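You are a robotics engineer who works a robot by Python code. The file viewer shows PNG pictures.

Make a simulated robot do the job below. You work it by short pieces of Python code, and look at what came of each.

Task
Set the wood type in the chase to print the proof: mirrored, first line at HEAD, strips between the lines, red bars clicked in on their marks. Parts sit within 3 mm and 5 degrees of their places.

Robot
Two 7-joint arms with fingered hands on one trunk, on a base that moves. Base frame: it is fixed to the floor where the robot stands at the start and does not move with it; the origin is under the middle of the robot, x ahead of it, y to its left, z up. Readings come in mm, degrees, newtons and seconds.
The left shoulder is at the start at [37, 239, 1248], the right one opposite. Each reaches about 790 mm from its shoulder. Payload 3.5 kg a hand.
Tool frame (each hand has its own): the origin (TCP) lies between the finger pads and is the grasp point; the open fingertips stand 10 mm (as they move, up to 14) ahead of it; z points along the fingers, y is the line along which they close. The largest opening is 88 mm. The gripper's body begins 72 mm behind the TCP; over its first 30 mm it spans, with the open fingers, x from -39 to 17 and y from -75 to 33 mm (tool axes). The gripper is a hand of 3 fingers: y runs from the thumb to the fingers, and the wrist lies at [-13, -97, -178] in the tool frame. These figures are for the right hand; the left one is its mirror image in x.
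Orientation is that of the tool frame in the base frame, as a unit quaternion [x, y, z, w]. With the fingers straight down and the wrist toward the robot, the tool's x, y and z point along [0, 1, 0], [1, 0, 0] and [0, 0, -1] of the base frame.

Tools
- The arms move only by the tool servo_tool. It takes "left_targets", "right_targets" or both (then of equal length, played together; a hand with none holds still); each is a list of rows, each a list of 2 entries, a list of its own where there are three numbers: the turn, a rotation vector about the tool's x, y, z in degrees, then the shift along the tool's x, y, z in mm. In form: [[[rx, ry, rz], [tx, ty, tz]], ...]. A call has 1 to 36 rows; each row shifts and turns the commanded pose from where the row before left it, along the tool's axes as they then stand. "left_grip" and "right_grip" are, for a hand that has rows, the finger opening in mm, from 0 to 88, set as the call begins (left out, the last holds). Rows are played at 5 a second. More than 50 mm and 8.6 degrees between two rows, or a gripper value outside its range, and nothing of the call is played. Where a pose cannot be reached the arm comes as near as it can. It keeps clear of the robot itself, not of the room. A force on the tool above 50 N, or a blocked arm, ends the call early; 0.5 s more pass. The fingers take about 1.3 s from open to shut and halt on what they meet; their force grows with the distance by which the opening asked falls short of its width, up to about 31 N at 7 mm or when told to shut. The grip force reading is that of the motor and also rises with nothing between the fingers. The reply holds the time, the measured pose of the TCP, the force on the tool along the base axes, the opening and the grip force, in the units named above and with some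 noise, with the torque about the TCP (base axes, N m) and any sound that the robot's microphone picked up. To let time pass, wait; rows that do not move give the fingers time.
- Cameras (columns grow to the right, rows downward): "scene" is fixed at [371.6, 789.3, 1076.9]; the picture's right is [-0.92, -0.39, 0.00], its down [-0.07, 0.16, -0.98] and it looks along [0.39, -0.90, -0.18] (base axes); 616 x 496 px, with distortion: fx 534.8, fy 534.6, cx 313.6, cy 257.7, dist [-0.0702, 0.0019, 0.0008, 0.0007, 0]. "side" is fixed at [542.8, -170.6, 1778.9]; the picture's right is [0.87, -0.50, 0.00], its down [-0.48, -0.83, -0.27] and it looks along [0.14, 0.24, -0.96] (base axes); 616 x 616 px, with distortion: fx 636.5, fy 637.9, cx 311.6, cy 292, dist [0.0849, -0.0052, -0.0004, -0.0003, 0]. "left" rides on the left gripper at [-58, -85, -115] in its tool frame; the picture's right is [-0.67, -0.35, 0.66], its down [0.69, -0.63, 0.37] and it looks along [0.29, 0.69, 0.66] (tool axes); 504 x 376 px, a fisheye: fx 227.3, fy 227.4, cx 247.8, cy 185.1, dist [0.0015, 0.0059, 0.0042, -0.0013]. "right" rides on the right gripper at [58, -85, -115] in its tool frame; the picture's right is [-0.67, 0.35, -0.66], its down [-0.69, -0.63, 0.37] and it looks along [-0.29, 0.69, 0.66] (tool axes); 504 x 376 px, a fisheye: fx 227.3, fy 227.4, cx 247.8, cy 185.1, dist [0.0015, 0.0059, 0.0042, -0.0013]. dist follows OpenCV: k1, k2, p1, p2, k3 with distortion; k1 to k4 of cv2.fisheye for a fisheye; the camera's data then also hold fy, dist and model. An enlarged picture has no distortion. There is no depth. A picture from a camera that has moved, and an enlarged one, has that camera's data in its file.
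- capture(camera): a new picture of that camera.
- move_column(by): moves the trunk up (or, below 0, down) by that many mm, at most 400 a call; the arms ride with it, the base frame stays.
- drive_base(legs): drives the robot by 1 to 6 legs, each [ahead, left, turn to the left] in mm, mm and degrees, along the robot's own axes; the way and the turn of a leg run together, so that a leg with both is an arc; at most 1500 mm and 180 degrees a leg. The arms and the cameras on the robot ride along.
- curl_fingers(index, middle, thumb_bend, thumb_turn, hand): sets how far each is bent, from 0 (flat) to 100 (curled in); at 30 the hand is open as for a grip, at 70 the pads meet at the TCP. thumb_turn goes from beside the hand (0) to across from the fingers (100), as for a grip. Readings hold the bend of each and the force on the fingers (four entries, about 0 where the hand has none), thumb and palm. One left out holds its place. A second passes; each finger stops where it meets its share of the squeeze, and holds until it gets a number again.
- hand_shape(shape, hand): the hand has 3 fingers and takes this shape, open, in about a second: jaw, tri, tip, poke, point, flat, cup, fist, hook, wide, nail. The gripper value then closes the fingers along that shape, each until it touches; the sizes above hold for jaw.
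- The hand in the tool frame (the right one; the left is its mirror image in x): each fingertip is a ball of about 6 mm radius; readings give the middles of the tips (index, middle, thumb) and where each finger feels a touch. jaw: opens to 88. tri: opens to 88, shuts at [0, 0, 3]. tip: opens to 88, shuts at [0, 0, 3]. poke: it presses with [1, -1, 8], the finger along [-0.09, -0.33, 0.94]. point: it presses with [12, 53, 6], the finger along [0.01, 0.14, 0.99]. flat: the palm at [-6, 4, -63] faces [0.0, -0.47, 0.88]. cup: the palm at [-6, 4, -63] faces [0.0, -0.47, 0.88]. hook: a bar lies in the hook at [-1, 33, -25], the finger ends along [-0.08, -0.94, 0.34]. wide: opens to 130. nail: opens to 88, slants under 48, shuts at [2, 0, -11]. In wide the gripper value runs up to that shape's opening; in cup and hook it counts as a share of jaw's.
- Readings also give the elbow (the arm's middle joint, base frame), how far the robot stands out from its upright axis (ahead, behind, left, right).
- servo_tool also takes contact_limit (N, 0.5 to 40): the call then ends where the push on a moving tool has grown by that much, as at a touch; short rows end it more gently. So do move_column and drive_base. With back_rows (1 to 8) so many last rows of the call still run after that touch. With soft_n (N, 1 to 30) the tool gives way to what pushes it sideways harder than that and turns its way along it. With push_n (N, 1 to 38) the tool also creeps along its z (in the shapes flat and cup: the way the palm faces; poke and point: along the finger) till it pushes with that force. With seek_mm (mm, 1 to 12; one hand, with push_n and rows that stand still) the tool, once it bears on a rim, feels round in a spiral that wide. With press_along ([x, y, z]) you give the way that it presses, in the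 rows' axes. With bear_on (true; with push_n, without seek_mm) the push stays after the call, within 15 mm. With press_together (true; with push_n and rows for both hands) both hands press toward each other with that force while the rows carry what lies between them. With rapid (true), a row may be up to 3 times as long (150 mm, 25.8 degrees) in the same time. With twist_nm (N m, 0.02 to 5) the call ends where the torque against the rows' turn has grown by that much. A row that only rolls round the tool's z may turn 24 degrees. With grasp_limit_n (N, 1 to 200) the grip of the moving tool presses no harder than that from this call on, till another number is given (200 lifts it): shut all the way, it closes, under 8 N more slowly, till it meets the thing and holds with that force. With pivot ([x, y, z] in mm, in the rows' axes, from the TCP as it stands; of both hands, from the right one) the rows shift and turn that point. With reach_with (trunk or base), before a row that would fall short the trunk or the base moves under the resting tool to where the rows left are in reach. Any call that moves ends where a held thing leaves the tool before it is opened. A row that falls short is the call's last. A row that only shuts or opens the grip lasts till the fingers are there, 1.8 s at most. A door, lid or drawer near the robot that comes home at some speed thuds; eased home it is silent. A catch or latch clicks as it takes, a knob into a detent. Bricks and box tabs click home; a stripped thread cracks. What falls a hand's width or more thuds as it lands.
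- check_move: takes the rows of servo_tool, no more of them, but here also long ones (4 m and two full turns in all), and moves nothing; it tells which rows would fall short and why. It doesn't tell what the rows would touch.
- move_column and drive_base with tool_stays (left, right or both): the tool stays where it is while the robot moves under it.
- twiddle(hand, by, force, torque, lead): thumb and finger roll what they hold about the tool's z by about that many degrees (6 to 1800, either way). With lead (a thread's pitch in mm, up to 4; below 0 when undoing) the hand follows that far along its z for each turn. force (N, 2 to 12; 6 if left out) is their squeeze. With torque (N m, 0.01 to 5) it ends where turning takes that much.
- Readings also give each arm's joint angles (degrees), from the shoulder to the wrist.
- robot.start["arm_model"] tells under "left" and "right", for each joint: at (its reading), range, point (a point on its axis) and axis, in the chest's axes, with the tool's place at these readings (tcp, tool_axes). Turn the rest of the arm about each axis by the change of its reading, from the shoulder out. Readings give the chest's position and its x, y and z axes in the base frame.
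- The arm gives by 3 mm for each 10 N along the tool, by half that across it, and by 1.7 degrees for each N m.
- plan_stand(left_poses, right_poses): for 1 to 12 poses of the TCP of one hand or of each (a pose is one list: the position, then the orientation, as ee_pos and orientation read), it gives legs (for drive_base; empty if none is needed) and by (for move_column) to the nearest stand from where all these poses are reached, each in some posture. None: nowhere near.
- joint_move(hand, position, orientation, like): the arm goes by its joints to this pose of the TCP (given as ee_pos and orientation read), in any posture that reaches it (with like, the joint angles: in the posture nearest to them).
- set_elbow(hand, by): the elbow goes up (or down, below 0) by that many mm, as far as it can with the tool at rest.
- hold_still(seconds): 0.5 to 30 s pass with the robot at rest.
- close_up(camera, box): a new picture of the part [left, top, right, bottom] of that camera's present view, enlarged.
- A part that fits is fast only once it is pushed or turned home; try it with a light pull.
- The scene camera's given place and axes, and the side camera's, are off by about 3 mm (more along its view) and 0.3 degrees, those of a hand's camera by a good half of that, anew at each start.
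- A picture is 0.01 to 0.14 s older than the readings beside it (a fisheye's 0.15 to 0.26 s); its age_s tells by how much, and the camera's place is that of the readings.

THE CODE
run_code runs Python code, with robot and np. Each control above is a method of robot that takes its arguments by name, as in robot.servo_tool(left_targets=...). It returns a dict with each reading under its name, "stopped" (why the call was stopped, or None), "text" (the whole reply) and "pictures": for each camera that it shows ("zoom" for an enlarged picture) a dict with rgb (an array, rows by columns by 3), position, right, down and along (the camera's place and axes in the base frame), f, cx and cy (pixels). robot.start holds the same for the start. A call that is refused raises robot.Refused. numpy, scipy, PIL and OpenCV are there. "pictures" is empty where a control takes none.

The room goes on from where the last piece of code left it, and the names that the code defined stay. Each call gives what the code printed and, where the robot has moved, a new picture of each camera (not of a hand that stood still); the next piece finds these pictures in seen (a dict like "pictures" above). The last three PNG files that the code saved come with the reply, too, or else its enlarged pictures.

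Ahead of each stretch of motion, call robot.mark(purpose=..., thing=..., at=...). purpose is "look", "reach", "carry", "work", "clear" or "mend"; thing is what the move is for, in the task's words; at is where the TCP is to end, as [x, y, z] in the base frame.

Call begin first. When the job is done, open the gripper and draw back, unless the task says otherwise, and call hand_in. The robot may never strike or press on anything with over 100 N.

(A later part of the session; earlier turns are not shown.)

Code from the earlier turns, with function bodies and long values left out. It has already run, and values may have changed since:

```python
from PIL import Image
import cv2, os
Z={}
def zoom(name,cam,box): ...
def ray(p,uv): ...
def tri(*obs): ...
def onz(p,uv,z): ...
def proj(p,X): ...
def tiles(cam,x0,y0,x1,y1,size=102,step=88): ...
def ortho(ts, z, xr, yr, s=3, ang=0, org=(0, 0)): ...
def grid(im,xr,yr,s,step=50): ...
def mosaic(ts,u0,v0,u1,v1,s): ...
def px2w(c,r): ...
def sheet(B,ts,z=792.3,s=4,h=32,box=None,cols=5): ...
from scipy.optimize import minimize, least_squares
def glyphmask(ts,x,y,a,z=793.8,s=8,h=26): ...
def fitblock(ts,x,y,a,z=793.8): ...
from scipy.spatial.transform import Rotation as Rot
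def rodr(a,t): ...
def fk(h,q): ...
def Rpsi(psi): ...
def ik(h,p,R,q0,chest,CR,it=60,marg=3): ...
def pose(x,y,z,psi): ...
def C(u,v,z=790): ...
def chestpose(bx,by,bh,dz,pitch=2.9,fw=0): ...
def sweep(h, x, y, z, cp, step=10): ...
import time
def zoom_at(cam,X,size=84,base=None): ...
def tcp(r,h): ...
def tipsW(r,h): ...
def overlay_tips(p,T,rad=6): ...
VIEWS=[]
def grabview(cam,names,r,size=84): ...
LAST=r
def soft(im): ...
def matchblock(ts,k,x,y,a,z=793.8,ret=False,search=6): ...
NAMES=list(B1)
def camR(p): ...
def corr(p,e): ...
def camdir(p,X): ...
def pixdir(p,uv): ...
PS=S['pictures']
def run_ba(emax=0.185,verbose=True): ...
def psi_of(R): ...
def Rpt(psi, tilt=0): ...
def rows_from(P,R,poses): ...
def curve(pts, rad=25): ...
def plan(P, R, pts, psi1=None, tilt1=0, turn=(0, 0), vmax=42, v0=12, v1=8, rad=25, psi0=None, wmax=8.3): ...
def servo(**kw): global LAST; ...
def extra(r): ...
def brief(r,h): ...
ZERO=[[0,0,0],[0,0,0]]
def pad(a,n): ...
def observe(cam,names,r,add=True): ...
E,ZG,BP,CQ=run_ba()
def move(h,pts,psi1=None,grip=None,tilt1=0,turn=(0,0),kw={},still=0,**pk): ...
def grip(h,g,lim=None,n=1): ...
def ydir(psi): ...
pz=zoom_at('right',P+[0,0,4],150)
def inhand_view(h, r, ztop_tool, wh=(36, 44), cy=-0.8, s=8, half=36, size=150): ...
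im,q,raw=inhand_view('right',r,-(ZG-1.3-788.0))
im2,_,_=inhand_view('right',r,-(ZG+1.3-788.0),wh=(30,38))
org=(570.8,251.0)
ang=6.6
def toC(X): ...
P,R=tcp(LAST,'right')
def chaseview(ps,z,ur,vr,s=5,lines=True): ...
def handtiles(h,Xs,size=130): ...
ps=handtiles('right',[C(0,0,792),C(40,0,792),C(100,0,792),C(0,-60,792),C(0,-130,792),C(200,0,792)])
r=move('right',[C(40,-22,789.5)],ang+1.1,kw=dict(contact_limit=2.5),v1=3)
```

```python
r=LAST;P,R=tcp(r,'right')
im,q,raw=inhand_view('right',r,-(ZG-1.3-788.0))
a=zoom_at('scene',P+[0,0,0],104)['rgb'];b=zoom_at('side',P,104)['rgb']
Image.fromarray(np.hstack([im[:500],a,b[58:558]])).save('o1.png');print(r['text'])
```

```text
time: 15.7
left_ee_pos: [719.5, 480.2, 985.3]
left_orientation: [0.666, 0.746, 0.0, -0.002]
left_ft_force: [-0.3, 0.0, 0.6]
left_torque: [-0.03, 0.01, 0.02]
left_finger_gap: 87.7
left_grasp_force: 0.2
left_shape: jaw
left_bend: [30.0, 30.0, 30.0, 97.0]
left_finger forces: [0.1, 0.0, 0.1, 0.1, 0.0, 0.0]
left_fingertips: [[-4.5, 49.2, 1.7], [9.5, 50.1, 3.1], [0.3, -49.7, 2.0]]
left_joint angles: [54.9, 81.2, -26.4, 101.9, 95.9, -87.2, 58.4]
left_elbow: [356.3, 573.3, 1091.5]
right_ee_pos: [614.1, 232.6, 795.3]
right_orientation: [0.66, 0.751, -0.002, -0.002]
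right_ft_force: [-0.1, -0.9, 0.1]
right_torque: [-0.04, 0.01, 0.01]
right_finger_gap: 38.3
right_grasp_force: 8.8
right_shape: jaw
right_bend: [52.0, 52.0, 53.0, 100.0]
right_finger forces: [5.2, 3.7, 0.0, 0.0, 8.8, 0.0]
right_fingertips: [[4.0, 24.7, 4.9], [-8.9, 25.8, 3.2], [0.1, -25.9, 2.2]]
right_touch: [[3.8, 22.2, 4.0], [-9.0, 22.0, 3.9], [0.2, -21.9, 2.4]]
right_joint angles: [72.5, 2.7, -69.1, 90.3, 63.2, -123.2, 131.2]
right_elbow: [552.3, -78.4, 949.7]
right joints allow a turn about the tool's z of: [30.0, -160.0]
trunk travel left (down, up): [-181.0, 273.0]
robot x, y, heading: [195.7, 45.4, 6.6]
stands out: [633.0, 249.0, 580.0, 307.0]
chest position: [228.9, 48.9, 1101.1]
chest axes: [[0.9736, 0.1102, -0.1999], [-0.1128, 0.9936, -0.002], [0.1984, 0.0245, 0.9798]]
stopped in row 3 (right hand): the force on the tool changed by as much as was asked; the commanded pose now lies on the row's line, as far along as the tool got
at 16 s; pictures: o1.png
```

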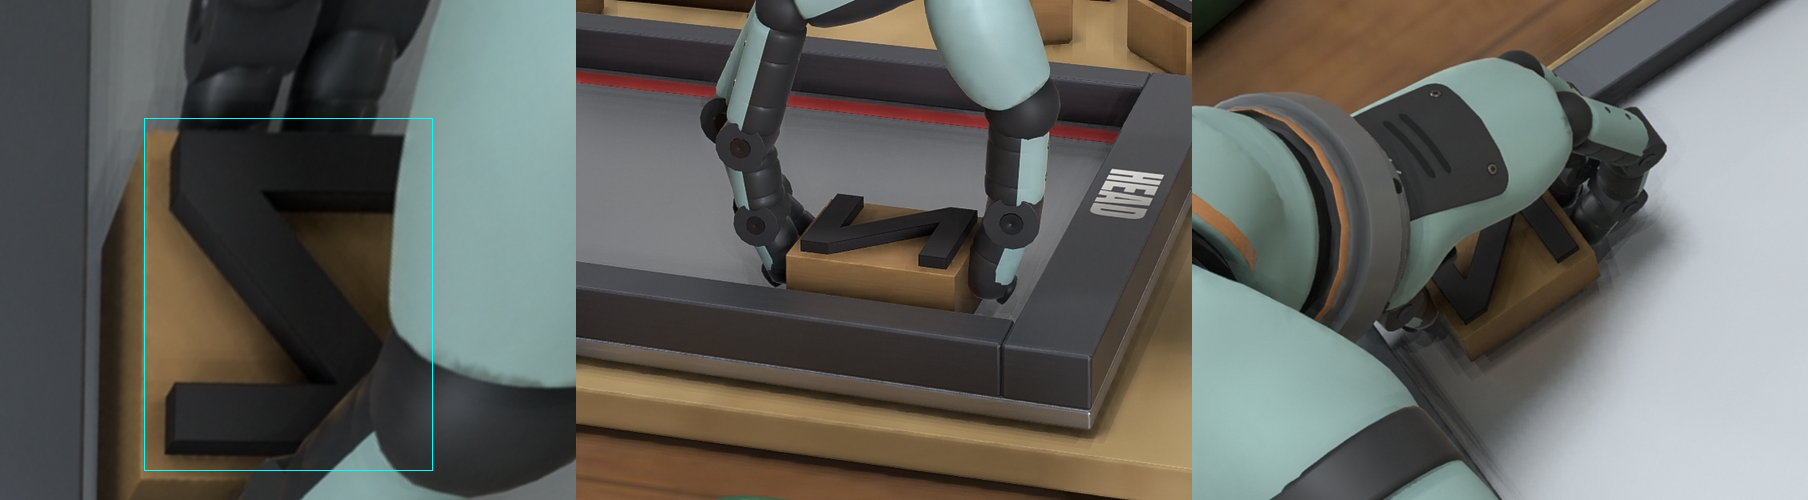

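```python
pa=zoom_at('scene',P,104);pb=zoom_at('side',P,104)
pa=corr(pa,E['scene']);pb=corr(pb,E['side'])
ph=corr(zoom_at('right',P+R@np.array([0,0,-3.5]),150),E['right'])
def ih2w(c,rw,zt=-(ZG-1.3-788.0),s=8,half=36): return P+R@np.array([half-c/s,half-rw/s,zt])
for nm,uvs,ih in[('far left',(211,254),(140,129)),('near left',(384,277),(138,479))]:
    print(nm,tri((pa,uvs),(ph,proj(ph,ih2w(*ih))[0])))
print('far right',tri((pa,(261,200)),(pb,(1596-1192,246+58))))
print('chase corner',tri((pa,(513,357)),(corr(Z['s_chaseB'],E['side']),(46,102))))
# in-hand look at the hover picture
Ph=np.array([614.6,233.9,813.8])
print(ZG)
```

```text
far left (array([630.71, 253.68, 799.53]), [0.03, 0.03])
near left (array([586.97, 248.31, 799.52]), [0.64, 0.64])
far right (array([635.45, 216.96, 798.67]), [1.58, 1.58])
chase corner (array([548.72, 260.57, 791.4 ]), [0.1, 0.1])
792.832641416234
at 16 s; pictures: 225_zoom.png, 227_zoom.png, 229_zoom.png
```

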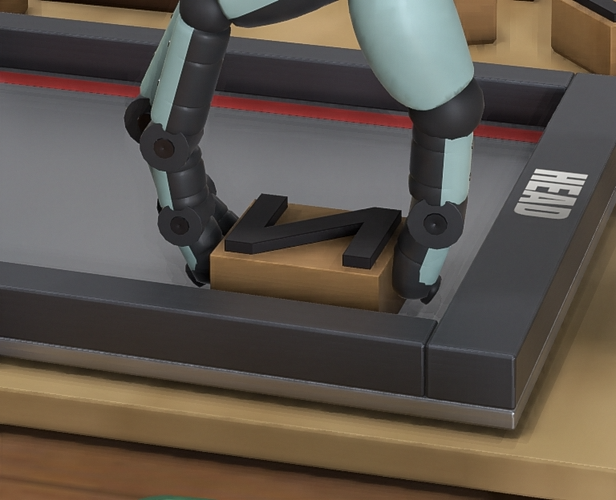

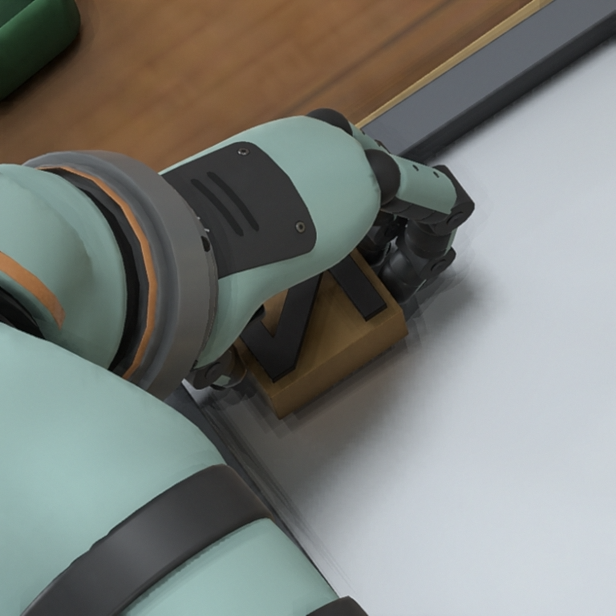

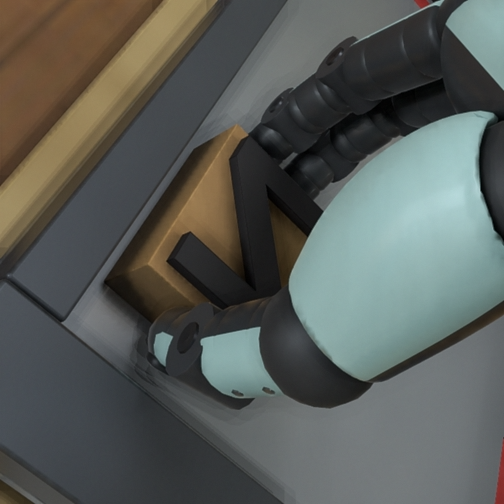

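```python
def rel(r,h,p):
    P,R=tcp(r,h);return R.T@(p['position']-P),R.T@camR(p)
CT={}
for h in('left','right'):
    L=[rel(V['r'],h,V['base']) for V in VIEWS if V['cam']==h]
    for t,M in L:print(h,t,np.degrees(Rot.from_matrix(L[0][1].T@M).as_rotvec()))
    CT[h]=(np.median([t for t,M in L],0),Rot.from_matrix([M for t,M in L]).mean().as_matrix())
def now(h):
    p=robot.capture(camera=h)['pictures'][h];t,M=CT[h];R=camR(p)@M.T;return p['position']-R@t,R
P,R=now('right');print(P,toC(P),psi_of(R),R[:,2],tcp(LAST,'right')[0])
print(now('left')[0],tcp(LAST,'left')[0])
```

```text
left [ -58.3   -84.32 -113.76] [0. 0. 0.]
left [ -58.05  -85.68 -116.16] [ 0.01 -0.02  0.03]
left [ -58.75  -85.65 -114.57] [-0.07 -0.08  0.07]
right [  57.59  -85.82 -116.66] [0. 0. 0.]
right [  56.66  -86.19 -115.16] [ 0.18 -0.09 -0.18]
right [  58.61  -85.02 -115.05] [-0.01  0.16 -0.15]
right [  57.94  -85.28 -115.96] [ 0.1   0.07 -0.12]
[613.5  232.55 795.54] [ 40.3  -23.24] 7.43271696215401 [-0. -0. -1.] [614.1 232.6 795.3]
[721.63 480.83 984.3 ] [719.5 480.2 985.3]
at 16 s; pictures: none, as the robot has not moved
```

```python
for h,sx in(('right',1),('left',-1)): CT[h]=(np.array([58.*sx,-85,-115]),CT[h][1])
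FT=np.array([[0,1,0],[1,0,0],[0,0,-1.]])
def tooltile(h,p,cal=True):
    # picture's data re-expressed in the tool frame (x'=tool y, y'=tool x, z'=-tool z)
    t,M=CT[h];q=dict(p);q['position']=FT@t;q['right'],q['down'],q['along']=(FT@M).T
    return corr(q,E[h]) if cal else q
def ih(h,p,ztop,wh=(36,44),cy=0,s=8,half=36):
    im=ortho([tooltile(h,p)],ztop,(-half,half),(-half,half),s).copy()
    cv2.rectangle(im,(int((half-wh[0]/2)*s),int((half-cy-wh[1]/2)*s)),(int((half+wh[0]/2)*s),int((half-cy+wh[1]/2)*s)),(0,255,255),1)
    return im
pn=zoom_at('right',P,150)
print(rel(LAST,'right',pn)[0])
Image.fromarray(np.hstack([ih('right',pz,4,cy=-0.8),ih('right',pn,4,cy=-0.8)])).save('o1.png')
print(CT['right'][1].T,CT['left'][1].T)
```

```text
[  57.74  -86.45 -115.59]
[[-0.67  0.35 -0.65]
 [-0.68 -0.63  0.37]
 [-0.28  0.69  0.66]] [[-0.67 -0.35  0.66]
 [ 0.69 -0.63  0.37]
 [ 0.29  0.69  0.66]]
at 16 s; pictures: o1.png
```

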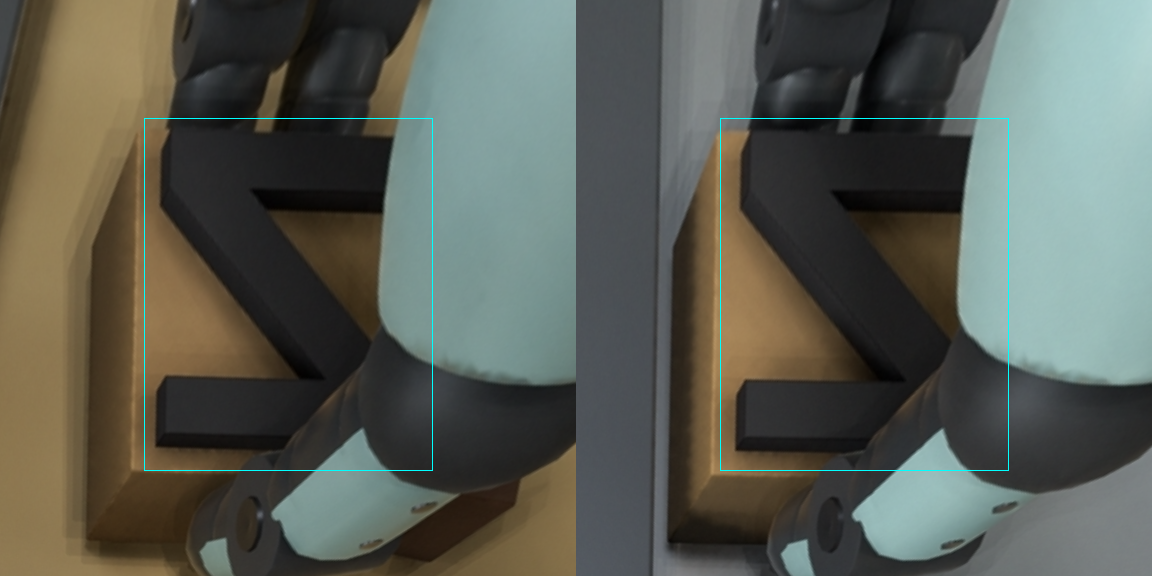

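```python
EST={}
def meas(r,h):
    P1,R1=tcp(r,h);P2,R2=now(h)
    return (P1+P2)/2,Rot.from_matrix([R1,R2]).mean().as_matrix()
for h in('left','right'):
    P,R=meas(LAST,h);EST[h]=dict(P=P,R=R,C=np.eye(3)*0.3,vr=0.02)
LOG=[]
def servo(**kw):
    global LAST
    r=robot.servo_tool(**kw);LAST=r
    for h in('left','right'):
        rows=kw.get(h+'_targets')
        if not rows:continue
        e=EST[h];P,R=e['P'].copy(),e['R'].copy();traj=[(P,R)]
        for rv,t in rows:
            P=P+R@np.array(t);R=R@Rot.from_rotvec(np.radians(rv)).as_matrix();traj.append((P,R))
        Pm,Rm=meas(r,h);L=sum(np.linalg.norm(t) for rv,t in rows)
        F=np.array(r.get(h+'_mean force',r[h+'_ft_force']))
        if np.linalg.norm(F)>2.5: Pm=Pm-F*np.array([.15,.15,.3])
        Cv=e['C']+np.eye(3)*(0.0 if L==0 else 0.02+0.0004*L)
        odd=r['stopped'] or 'push_n' in kw or np.linalg.norm(Pm-P)>4
        if odd:
            Cv=Cv+np.eye(3)*4;e['vr']+=1
            if np.linalg.norm(Pm-P)>3:P=Pm.copy()
        inn=Pm-P;K=Cv@np.linalg.inv(Cv+np.eye(3)*(0.35 if L>0 or odd else 3))
        e['P']=P+K@inn;e['C']=(np.eye(3)-K)@Cv
        vr=e['vr']+(0.004 if L>0 else 0);k=vr/(vr+0.02);ir=Rot.from_matrix(R.T@Rm).as_rotvec()
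        e['R']=R@Rot.from_rotvec(k*ir).as_matrix();e['vr']=(1-k)*vr
        e['inn']=inn;LOG.append((h,r['time'],P,tcp(r,h)[0]-P,Pm-P,np.degrees(ir)))
    return r
def cur(h): return EST[h]['P'].copy(),EST[h]['R'].copy()
def brief(r,h):
    P,R=cur(h);x=[l for l in extra(r) if 'joints allow' not in l and not l.startswith('stopped in')]
    print(f"t={r['time']} {h}",P,'C',toC(P),f"psi {psi_of(R):.1f}",'inn',EST[h].get('inn'),'F',r[h+'_ft_force'],'gap',r[h+'_finger_gap'],'gf',r[h+'_grasp_force'],'elbz',r[h+'_elbow'][2],'STOP '+r['stopped'] if r['stopped'] else '',x or '')
def move(h,pts,psi1=None,grip=None,tilt1=0,turn=(0,0),kw={},still=0,pre=0,**pk):
    P,R=cur(h);rows=[ZERO]*pre+rows_from(P,R,plan(P,R,pts,psi1,tilt1,turn,**pk))+[ZERO]*still
    a={h+'_targets':rows,**kw}
    if grip is not None:a[h+'_grip']=grip
    r=servo(**a);brief(r,h);return r
def grip(h,g,lim=None,n=1):
    a={h+'_targets':[ZERO]*n,h+'_grip':g}
    if lim:a['grasp_limit_n']=lim
    r=servo(**a);brief(r,h);print('   fingers',r[h+'_finger forces']);return r
r=move('right',[C(40.5,-20.5,792.8),C(40.5,-18.3,792.0)],ang+0.9,still=2,v0=3,v1=2,vmax=4,rad=2);print(r['right_mean force'])
robot.mark(purpose='clear',thing='type block Z',at=C(40,-19,830).round().tolist())
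r=grip('right',48)
P,R=cur('right')
Image.fromarray(np.hstack([ih('right',zoom_at('right',P,150),4,cy=-0.8)[:500],zoom_at('scene',P,104)['rgb']])).save('o1.png')
```

```text
t=16.7 right [612.81 237.01 791.91] C [ 40.12 -18.73] psi 7.4 inn [-0.68 -0.98 -0.19] F [1.3, -2.5, 7.3] gap 37.8 gf 8.6 elbz 948.6  
[0.57, -2.35, 8.51]
t=18.7 right [612.82 236.96 792.11] C [ 40.13 -18.77] psi 7.4 inn [ 0.21 -0.8   3.83] F [-0.2, 0.5, -0.4] gap 47.8 gf 0.0 elbz 948.6  
   fingers [0.0, 0.1, 0.1, 0.1, 0.0, 0.0]
at 19 s; pictures: scene, right, side, o1.png
```

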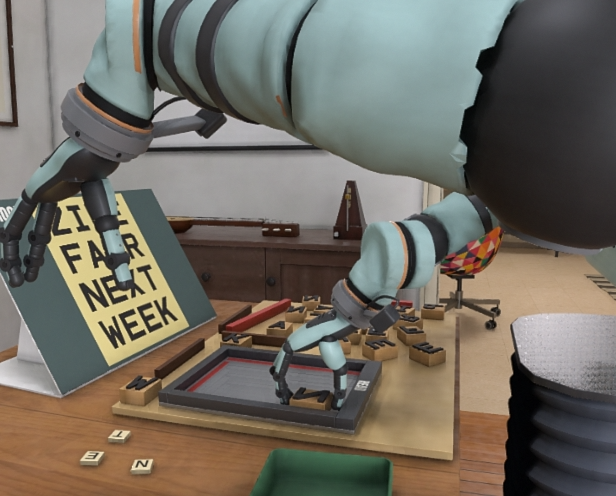

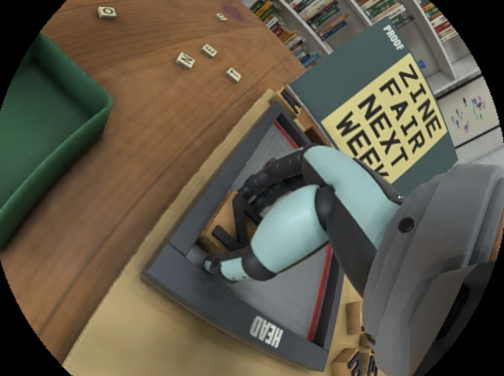

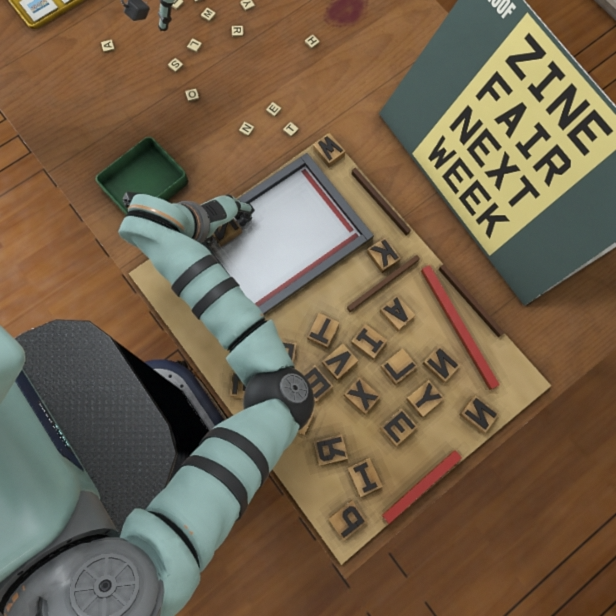

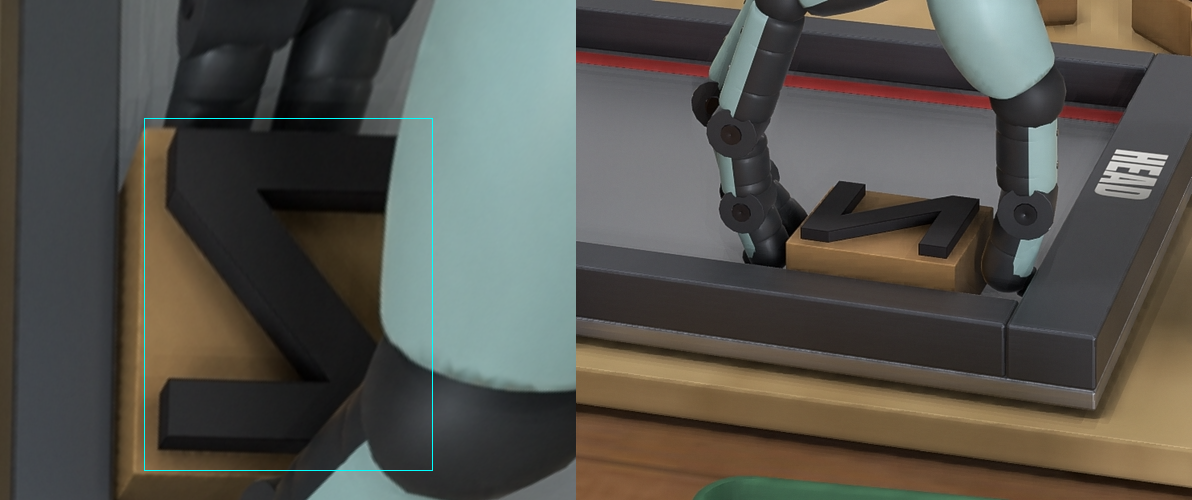

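```python
print(r['right_ee_pos'],r.get('right_mean force'),now('right')[0])
for l in LOG:print(l)
pa=corr(zoom_at('scene',P,104),E['scene']);ph=corr(zoom_at('right',P,150),E['right'])
cs=lambda n:corr(Z[n],E['side' if n[0]=='s' else 'scene'])
print('mark',tri((cs('s_chaseA'),(381,485)),(cs('c_chaseL'),(549,145))))
print('mark',tri((cs('s_chaseA'),(398,472)),(cs('c_chaseL'),(529,143))))
def zalong(p,uv,xy):
    o,d=ray(p,uv);t=(np.array(xy)-o[:2])@d[:2]/(d[:2]@d[:2]);return o+t*d
xy=tri((cs('s_chaseB'),(46,102)),(cs('c_chaseR'),(325,378)))[0];print(xy)
for v in(378,427,444):print('chase corner',zalong(cs('c_chaseR'),(325,v),xy[:2]))
xy=tri((cs('s_chaseA'),(205,68)),(cs('c_chaseL'),(176,279)))[0]
for uv in((176,279),(177,341)):print('W',zalong(cs('c_chaseL'),uv,xy[:2]))
xy=tri((cs('s_chaseA'),(388,188)),(cs('c_chaseL'),(244,182)))[0]
for uv in((244,182),(244,226)):print('strip',zalong(cs('c_chaseL'),uv,xy[:2]))
for uv,c in(((210,238),(61.5,-0.3)),((380,262),(17.5,-0.3))):print('Z top',zalong(pa,uv,C(*c)[:2]))
print('wall top',zalong(pa,(430,321),C(0,13)[:2]))
a=Image.fromarray(Z['c_chaseL']['rgb'][170:370,50:330]).resize((1120,800),Image.BICUBIC);a.save('o1.png')
```

```text
[612.6, 236.4, 795.3] [0.16, 0.0, 0.1] [613.44 236.01 796.17]
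('right', 16.7, array([613.13, 237.48, 792.  ]), array([-1.13, -1.08,  1.3 ]), array([-0.68, -0.98, -0.19]), array([ 0.15, -0.01,  0.12]))
('right', 18.7, array([612.81, 237.01, 791.91]), array([-0.21, -0.61,  3.39]), array([ 0.21, -0.8 ,  3.83]), array([ 0.13,  0.08, -0.  ]))
mark (array([791.69, 132.07, 777.84]), [0.17, 0.17])
mark (array([799.29, 133.24, 777.89]), [0.1, 0.1])
[548.66 260.51 791.5 ]
chase corner [548.69 260.52 791.5 ]
chase corner [548.55 260.47 778.02]
chase corner [548.5  260.45 773.31]
W [814.95 296.8  791.71]
W [815.52 297.31 772.56]
strip [849.24 224.78 789.44]
strip [849.81 225.26 774.38]
Z top [630.66 257.15 800.1 ]
Z top [587.09 252.26 799.64]
wall top [569.55 264.01 793.07]
at 19 s; pictures: o1.png
```

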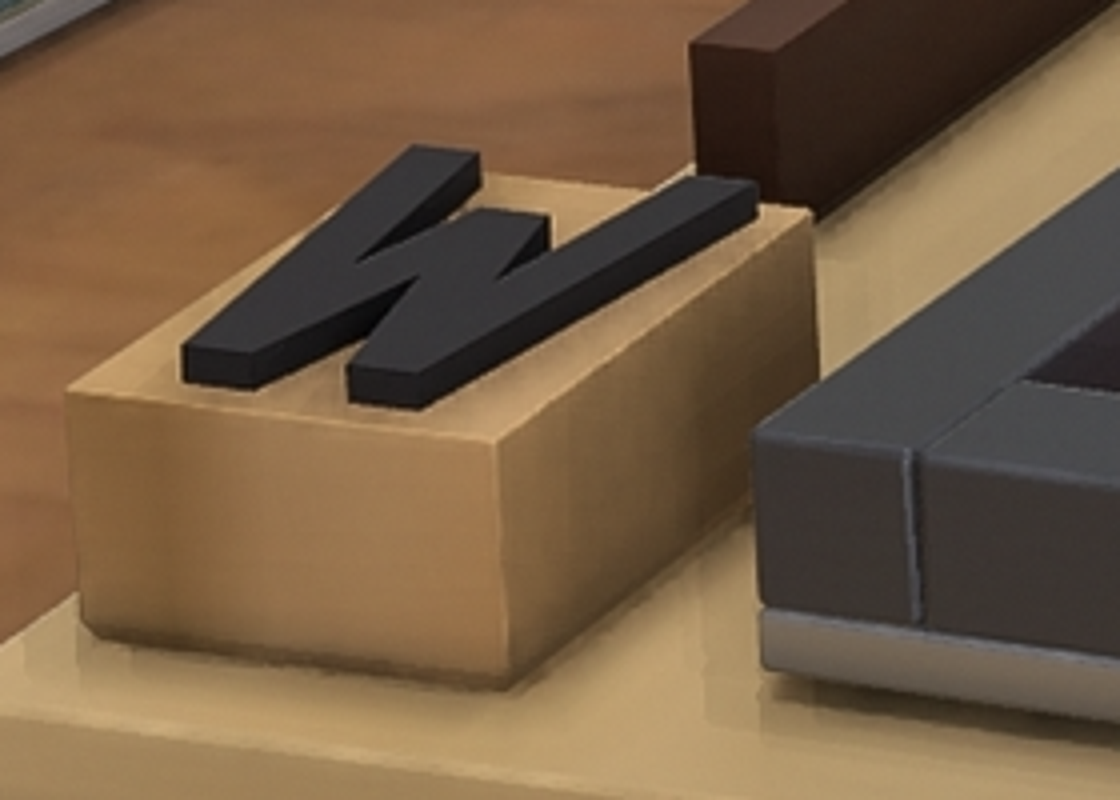

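```python
EST['right']['P']=np.array([612.9,236.5,795.5]);EST['right']['C']=np.eye(3)*0.5
def rect(x,y,a,L,W):
    t=np.radians(a);u=np.array([np.cos(t),np.sin(t)]);v=np.array([-u[1],u[0]]);c=np.array([x,y])
    return np.array([c+u*L/2*i+v*W/2*j for i,j in((1,1),(1,-1),(-1,-1),(-1,1))])
def edgepts(q): return np.vstack([np.linspace(q[i],q[(i+1)%4],int(np.linalg.norm(q[i]-q[(i+1)%4])*2)+2) for i in range(4)])
def w3(c,r): return np.array([925-r/3,240-c/3])
def fromcorners(cs):
    q=np.array([w3(*c) for c in cs])+[-0.3,-0.8];m=q.mean(0);d=(q[1]+q[2]-q[0]-q[3])/2
    return np.r_[m,np.degrees(np.arctan2(d[1],d[0]))],np.linalg.norm(d),np.linalg.norm(q[0]-q[3]+q[1]-q[2])/2
LP={}
for k,cs_ in dict(S1=[(40,205),(468,140),(472,163),(43,228)],S2=[(594,184),(652,613),(675,610),(617,181)],S3=[(699,99),(1129,37),(1132,59),(702,122)]).items():
    LP[k],L,W=fromcorners(cs_);print(k,LP[k],L,W)
ALL={k:(*BP[k],44,36) for k in NAMES}
for k in LP:ALL[k]=(*LP[k],143.6,7.6)
ALL['chase']=(*C(104.5,-80.4)[:2],ang,252,187);ALL['barL']=(858,-92,86.7,216,14);ALL['barS']=(676,-265,8.5,144,14)
def room(k,psi,half,gone,h='right',c=None):
    c=np.array(ALL[k][:2] if c is None else c);y=ydir(psi)[:2];x=np.array([-y[1],y[0]]);out=[]
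    band=(-16,12) if h=='right' else (-12,16)
    for sg,(lo,hi) in((1,band),(-1,(-8,8))):
        best=(99,'')
        for n,v in ALL.items():
            if n==k or n in gone:continue
            p=edgepts(rect(*v))-c;a=sg*(p@y)-half;b=p@x;m=(b>lo)&(b<hi)&(a>-1)
            if m.any() and a[m].min()<best[0]:best=(round(float(a[m].min()),1),n)
        out.append(best)
    return out
gone=['Z']
for k,psis,half in[('I1',(-68,112),22),('N1',(-74.3,105.7),22),('E4',(-34,),22),('S2',(98,-82),4),('F',(-56,),22),('A',(100.6,),22),('I2',(84,),22),('R',(-16.7,),22),('S3',(8,),4),('N2',(-69,111),22),('E1',(10.5,),22),('X',(-72,108),22),('T',(33.5,),22),('S1',(8.5,),4),('W',(8,),18),('E3',(-40,),18),('E2',(10,),18),('K',(4,),18)]:
    for ps_ in psis:print(k,ps_,'fingers/thumb',room(k,ps_,half,gone))
    gone.append(k)
ZGR=790.5;ZPL=797.0;ZT=838
def reach_rows(h,xy,psi,zg=ZGR,zt=ZT,yoff=1.0,xoff=0,lift=18,**pk):
    P,R=cur(h);y=ydir(psi);x=np.array([-y[1],y[0],0]);g=np.r_[xy[:2],zg]+yoff*y-xoff*x
    return rows_from(P,R,plan(P,R,[[P[0],P[1],max(zt,P[2])],[g[0],g[1],zt],g],psi,turn=(lift,min(22,zt-zg)),**pk)),g
for ps_ in(-68,112):
    rows,g=reach_rows('right',BP['I1'],ps_);print(ps_,len(rows),robot.check_move(right_targets=rows)['text'])
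Image.fromarray(np.zeros((8,8,3),np.uint8)).save('o1.png')
```

```text
S1 [863.37 153.95 -81.37] 144.46731656522022 7.754926749421247
S2 [ 792.37   27.7  -172.3 ] 144.3009971475519 7.731609003162125
S3 [898.28 -65.97 -81.73] 144.8394705258971 7.566372975210721
I1 -68 fingers/thumb [(16.6, 'L'), (32.5, 'T')]
I1 112 fingers/thumb [(31.7, 'T'), (18.6, 'L')]
N1 -74.3 fingers/thumb [(45.3, 'N2'), (60.9, 'A')]
N1 105.7 fingers/thumb [(60.2, 'A'), (45.3, 'N2')]
E4 -34 fingers/thumb [(59.9, 'E2'), (99, '')]
S2 98 fingers/thumb [(12.5, 'K'), (24.7, 'A')]
S2 -82 fingers/thumb [(24.7, 'A'), (69.2, 'chase')]
F -56 fingers/thumb [(21.0, 'R'), (99, '')]
A 100.6 fingers/thumb [(99, ''), (99, '')]
I2 84 fingers/thumb [(12.6, 'R'), (30.9, 'barS')]
R -16.7 fingers/thumb [(59.9, 'E1'), (99, '')]
S3 8 fingers/thumb [(99, ''), (26.8, 'barL')]
N2 -69 fingers/thumb [(99, ''), (67.6, 'Y')]
N2 111 fingers/thumb [(49.3, 'Y'), (99, '')]
E1 10.5 fingers/thumb [(16.0, 'Y'), (99, '')]
X -72 fingers/thumb [(99, ''), (21.1, 'V')]
X 108 fingers/thumb [(20.1, 'V'), (99, '')]
T 33.5 fingers/thumb [(99, ''), (46.5, 'E2')]
S1 8.5 fingers/thumb [(99, ''), (44.7, 'chase')]
W 8 fingers/thumb [(99, ''), (17.7, 'chase')]
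E3 -40 fingers/thumb [(26.2, 'E2'), (99, '')]
E2 10 fingers/thumb [(11.0, 'V'), (99, '')]
K 4 fingers/thumb [(99, ''), (99, '')]
-68 13 every row is in reach
right fingertips at the last pose, as now bent (base frame): [[738.0, -68.0, 782.0], [724.0, -74.0, 783.0], [710.0, -13.0, 783.0]]
112 16 every row is in reach
right fingertips at the last pose, as now bent (base frame): [[705.0, -14.0, 782.0], [719.0, -9.0, 783.0], [733.0, -69.0, 783.0]]
at 19 s; pictures: scene, side, o1.png
```

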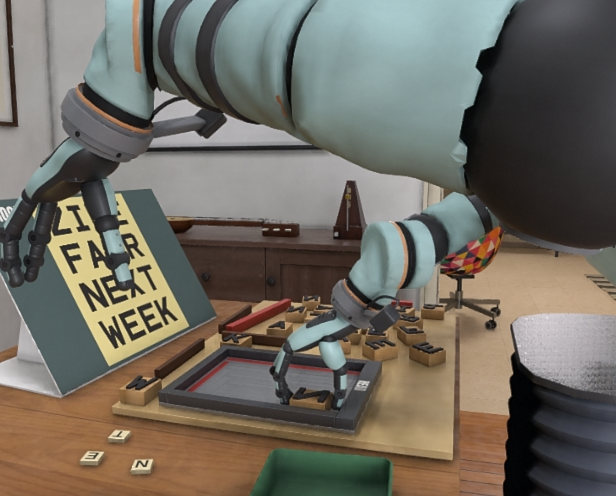

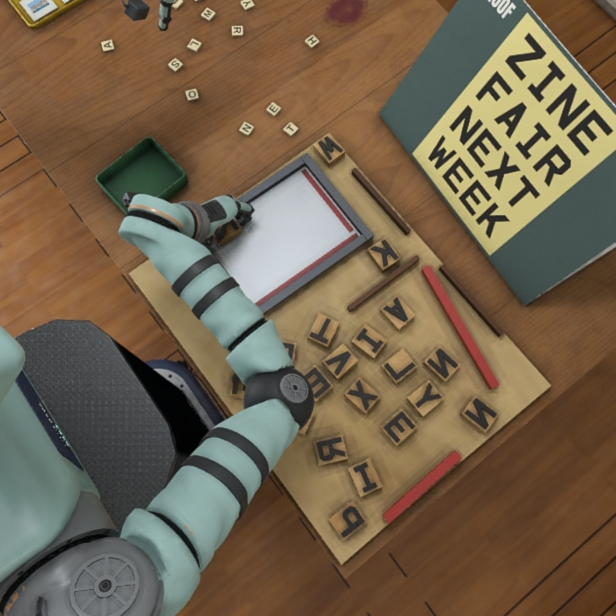

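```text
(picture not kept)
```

```python
import re,json
def cmdpose(h,rows=None):
    o=robot.check_move(**{h+'_targets':rows or [ZERO]})
    m=re.search(h+r" fingertips at the last pose.*?: (\[\[.*\]\])",o['text'])
    return np.array(json.loads(m.group(1))),o
T,o=cmdpose('right');print(o.keys(),T,tipsW(LAST,'right'))
T,o=cmdpose('right',[[[0,0,0],[0,0,-30]]]);print(T)
T,o=cmdpose('left');print(T,tipsW(LAST,'left'))
print(LAST['text'][600:])
```

```text
dict_keys(['stopped', 'text', 'every row is in reach', 'right fingertips at the last pose, as now bent (base frame)', 'pictures']) [[641. 247. 787.]
 [643. 232. 788.]
 [582. 234. 788.]] [[641.62 245.01 791.08]
 [643.34 230.2  792.26]
 [581.42 232.57 792.33]]
[[641. 247. 817.]
 [643. 232. 818.]
 [582. 234. 818.]]
[[767. 480. 984.]
 [767. 494. 983.]
 [668. 473. 985.]] [[768.69 481.29 983.66]
 [768.   495.31 982.29]
 [669.88 474.89 983.63]]
]
right_ft_force: [-0.2, 0.5, -0.4]
right_mean force: [0.16, 0.0, 0.1]
right_torque: [0.0, 0.01, 0.01]
right_finger_gap: 47.8
right_grasp_force: 0.0
right_shape: jaw
right_bend: [48.0, 48.0, 48.0, 100.0]
right_finger forces: [0.0, 0.1, 0.1, 0.1, 0.0, 0.0]
right_fingertips: [[4.8, 29.9, 4.1], [-10.1, 29.7, 2.9], [0.2, -31.4, 3.1]]
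right_joint angles: [72.7, 1.9, -69.1, 89.1, 62.8, -122.6, 130.9]
right_elbow: [550.7, -76.6, 948.6]
right joints allow a turn about the tool's z of: [30.0, -160.0]
trunk travel left (down, up): [-181.0, 273.0]
robot x, y, heading: [195.7, 45.4, 6.6]
stands out: [633.0, 249.0, 580.0, 308.0]
chest position: [229.4, 48.7, 1100.9]
chest axes: [[0.9736, 0.1102, -0.1997], [-0.1128, 0.9936, -0.002], [0.1982, 0.0244, 0.9799]]
at 19 s; pictures: scene, side
```

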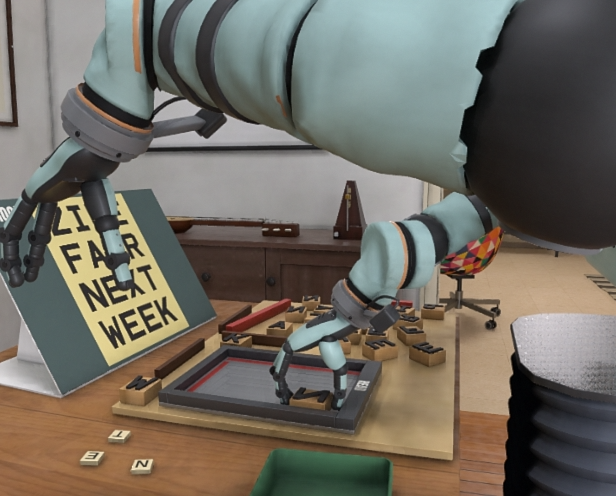

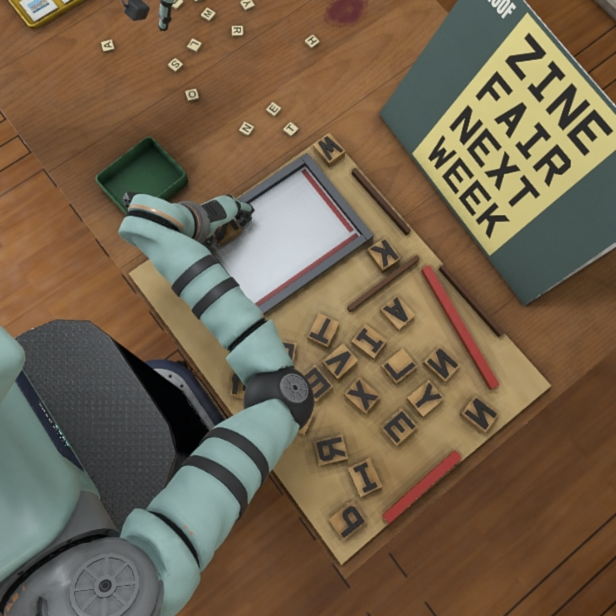

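```python
def sync(h,n=8):
    rng=np.random.default_rng(0);P0,R0=cur(h);Q=[]
    for i in range(n):
        rv=np.array([[0,0,0],[0,0,175],[170,0,0],[0,170,0]][i%4],float)+(rng.uniform(-5,5,3) if i else 0)
        t=rng.uniform(-150,150,3)*(i>0)
        T,_=cmdpose(h,[[rv.tolist(),t.tolist()]]);Q.append((Rot.from_rotvec(np.radians(rv)).as_matrix(),t,T))
    def res(x):
        R=R0@Rot.from_rotvec(x[3:6]/100).as_matrix();tp=x[6:].reshape(3,3)
        return np.concatenate([(P0+x[:3]+(tp@M.T+t)@R.T-T).ravel() for M,t,T in Q])
    so=least_squares(res,np.r_[np.zeros(6),np.ravel(LAST[h+'_fingertips'])])
    EST[h]['P']=P0+so.x[:3];EST[h]['R']=R0@Rot.from_rotvec(so.x[3:6]/100).as_matrix()
    print('sync',h,so.x[:3],np.degrees(so.x[3:6]/100),'rms',np.sqrt(np.mean(so.fun**2)).round(2))
    return so.x[6:].reshape(3,3)
t0=time.time();print(sync('right'),time.time()-t0);print(cur('right')[0])
LOG=[]
def servo(**kw):
    global LAST
    r=robot.servo_tool(**kw);LAST=r
    for h in('left','right'):
        rows=kw.get(h+'_targets')
        if not rows:continue
        e=EST[h];P,R=e['P'].copy(),e['R'].copy()
        for rv,t in rows:
            P=P+R@np.array(t);R=R@Rot.from_rotvec(np.radians(rv)).as_matrix()
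        e['P'],e['R']=P,R;Pm,Rm=meas(r,h)
        if r['stopped'] or 'push_n' in kw or 'soft_n' in kw:
            e['P'],e['R']=Pm,Rm;sync(h);P,R=cur(h)
        e['inn']=Pm-P;e['Pm'],e['Rm']=Pm,Rm
        LOG.append((h,r['time'],P,tcp(r,h)[0]-P,2*Pm-tcp(r,h)[0]-P,np.degrees(Rot.from_matrix(R.T@Rm).as_rotvec())))
    return r
```

```text
sync right [-0.51  1.5  -4.26] [-0.1  -0.04 -0.04] rms 0.26
[[  5.07  30.02   4.06]
 [ -9.9   29.88   3.  ]
 [  0.01 -30.81   3.08]] 2.7044596672058105
[612.39 238.   791.24]
at 19 s; pictures: scene, side
```

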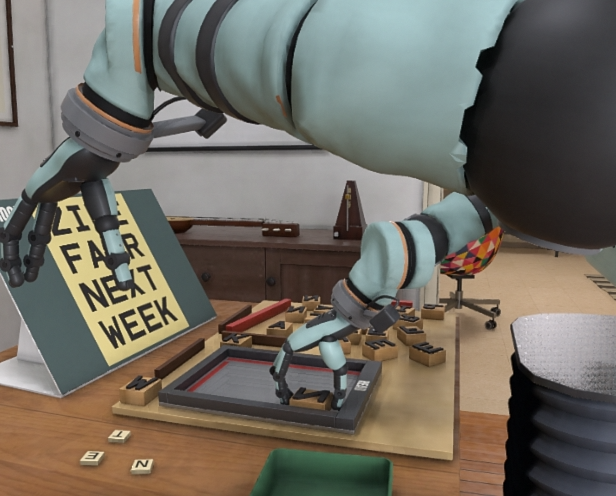

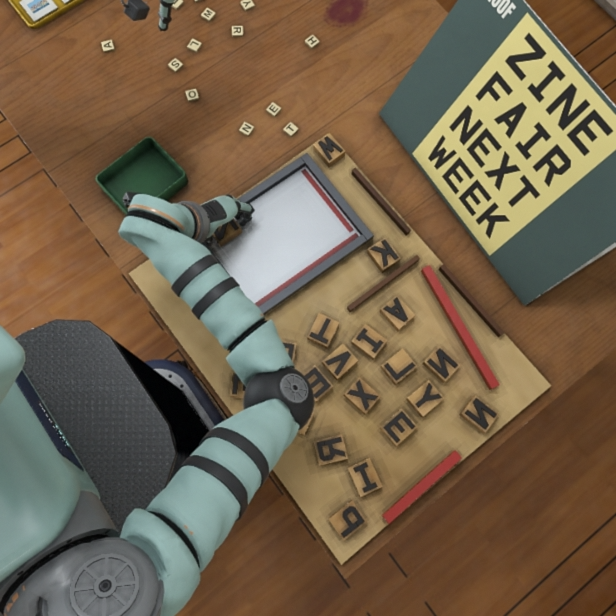

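```python
def run(h,rows,grip=None,**kw):
    a={h+'_targets':rows,**kw}
    if grip is not None:a[h+'_grip']=grip
    r=servo(**a);brief(r,h);return r
robot.mark(purpose='reach',thing='type block I',at=[*BP['I1'][:2].round().tolist(),790])
rows,g=reach_rows('right',BP['I1'],112,zg=818,zt=840)
r=run('right',rows);print(r['right_elbow'],r['right_joint angles'],LOG[-1])
LOOSE=[k for k in NAMES if k!='Z']
observe('right',LOOSE,r)
Image.fromarray(ih('right',zoom_at('right',g+[0,0,-25],150),792-818,cy=-1)).save('o1.png')
```

```text
t=22.3 right [721.09 -41.85 818.  ] C [ 115.64 -308.19] psi 112.0 inn [ 0.15 -0.9   0.73] F [0.3, 0.8, 0.0] gap 47.9 gf 0.1 elbz 998.2  
[557.5, -326.8, 998.2] [63.1, 50.4, -49.2, 85.8, 130.2, -90.4, -40.6] ('right', 22.3, array([721.09, -41.85, 818.  ]), array([ 0.21, -0.85,  0.8 ]), array([ 0.1 , -0.96,  0.66]), array([ 0.08,  0.08, -0.28]))
   E2:[4.2, -3.0, -0.5]/0.19 E3:[5.2, -5.2, -0.2]/0.20 F:[6.4, -2.3, 0.5]/0.17 X:[3.0, -0.8, 0.1]/0.11 L:[0.9, -0.7, 0.3]/0.15 V:[2.4, -3.3, 0.0]/0.14
at 22 s; pictures: scene, right, side, o1.png
```

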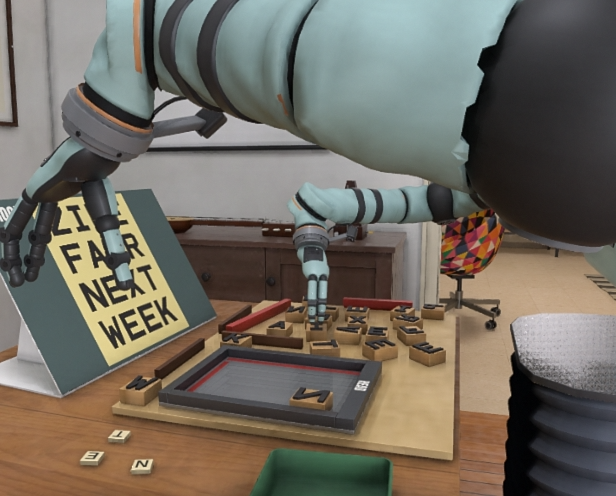

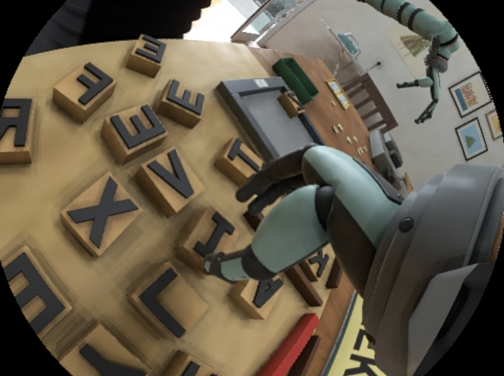

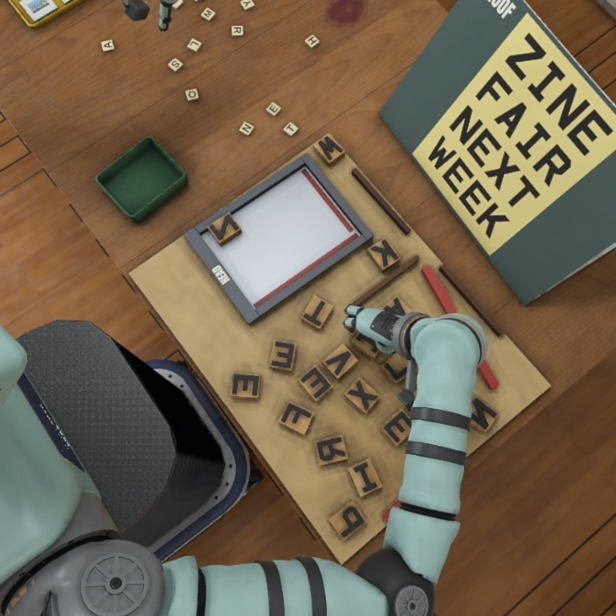

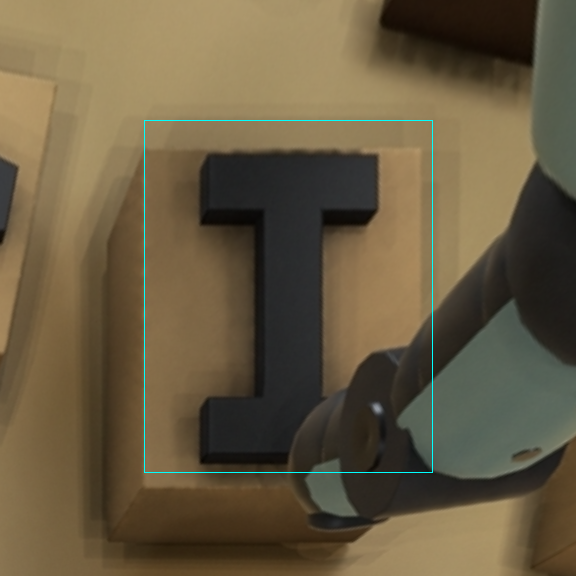

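```python
SIDE=PS['side']
def side_at(X,size=102): return corr(zoom_at('side',X,size,SIDE),E['side'])
def survey(names,poses=None,z=None,show=True):
    poses=poses or BP;out={}
    for k in names:
        x,y,a=poses[k];p=side_at([x,y,793]);o,e=matchblock([p],k,x,y,a,z=z or ZG);out[k]=(o,e)
    if show:print('  survey',' '.join(f"{k}:{(o-poses[k]).round(1).tolist()}/{e:.2f}" for k,(o,e) in out.items()))
    return out
def topview(xr=(480,920),yr=(-290,320),s=2,z=792,name='o1.png'):
    ts=[corr(p,E['side']) for p in tiles('side',170,120,560,570,150,135)]
    im=grid(ortho(ts,z,xr,yr,s),xr,yr,s);Image.fromarray(im).save(name);return ts
survey(LOOSE);ts=topview();print(LAST['text'][-700:])
```

```text
survey W:[0.0, -0.2, 0.6]/0.15 K:[0.0, -0.0, 0.1]/0.12 A:[-0.2, -0.2, -0.2]/0.33 N1:[-7.4, 4.2, 0.0]/0.84 N2:[-0.0, 0.2, -0.1]/0.25 I1:[-0.3, 0.1, 0.7]/0.39 I2:[0.0, -0.1, 0.0]/0.03 E1:[0.0, -0.0, 0.1]/0.19 E2:[-0.1, -0.1, 0.2]/0.06 E3:[0.0, -0.0, 0.0]/0.06 E4:[-0.0, 0.1, 0.2]/0.05 F:[0.0, 0.0, 0.1]/0.03 R:[-0.0, -0.0, -0.0]/0.02 X:[0.1, -0.0, 0.1]/0.05 T:[6.3, 6.3, 1.3]/0.77 L:[-0.0, 0.1, 0.0]/0.31 Y:[-3.4, -8.2, 4.1]/0.76 V:[0.0, 0.0, -0.1]/0.05 P:[-0.0, 0.1, 0.0]/0.03
.3, 0.8, 0.0]
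right_torque: [0.01, -0.02, 0.01]
right_finger_gap: 47.9
right_grasp_force: 0.1
right_shape: jaw
right_bend: [48.0, 48.0, 48.0, 100.0]
right_finger forces: [0.0, 0.1, 0.0, 0.0, 0.1, 0.0]
right_fingertips: [[4.8, 29.9, 4.1], [-10.1, 29.7, 2.9], [0.2, -31.4, 3.1]]
right_joint angles: [63.1, 50.4, -49.2, 85.8, 130.2, -90.4, -40.6]
right_elbow: [557.5, -326.8, 998.2]
right joints allow a turn about the tool's z of: [150.0, -200.0]
trunk travel left (down, up): [-181.0, 273.0]
robot x, y, heading: [195.7, 45.4, 6.6]
stands out: [633.0, 249.0, 579.0, 482.0]
chest position: [229.1, 48.5, 1100.7]
chest axes: [[0.9736, 0.1104, -0.2], [-0.1128, 0.9936, -0.0007], [0.1986, 0.0232, 0.9798]]
at 22 s; pictures: o1.png
```

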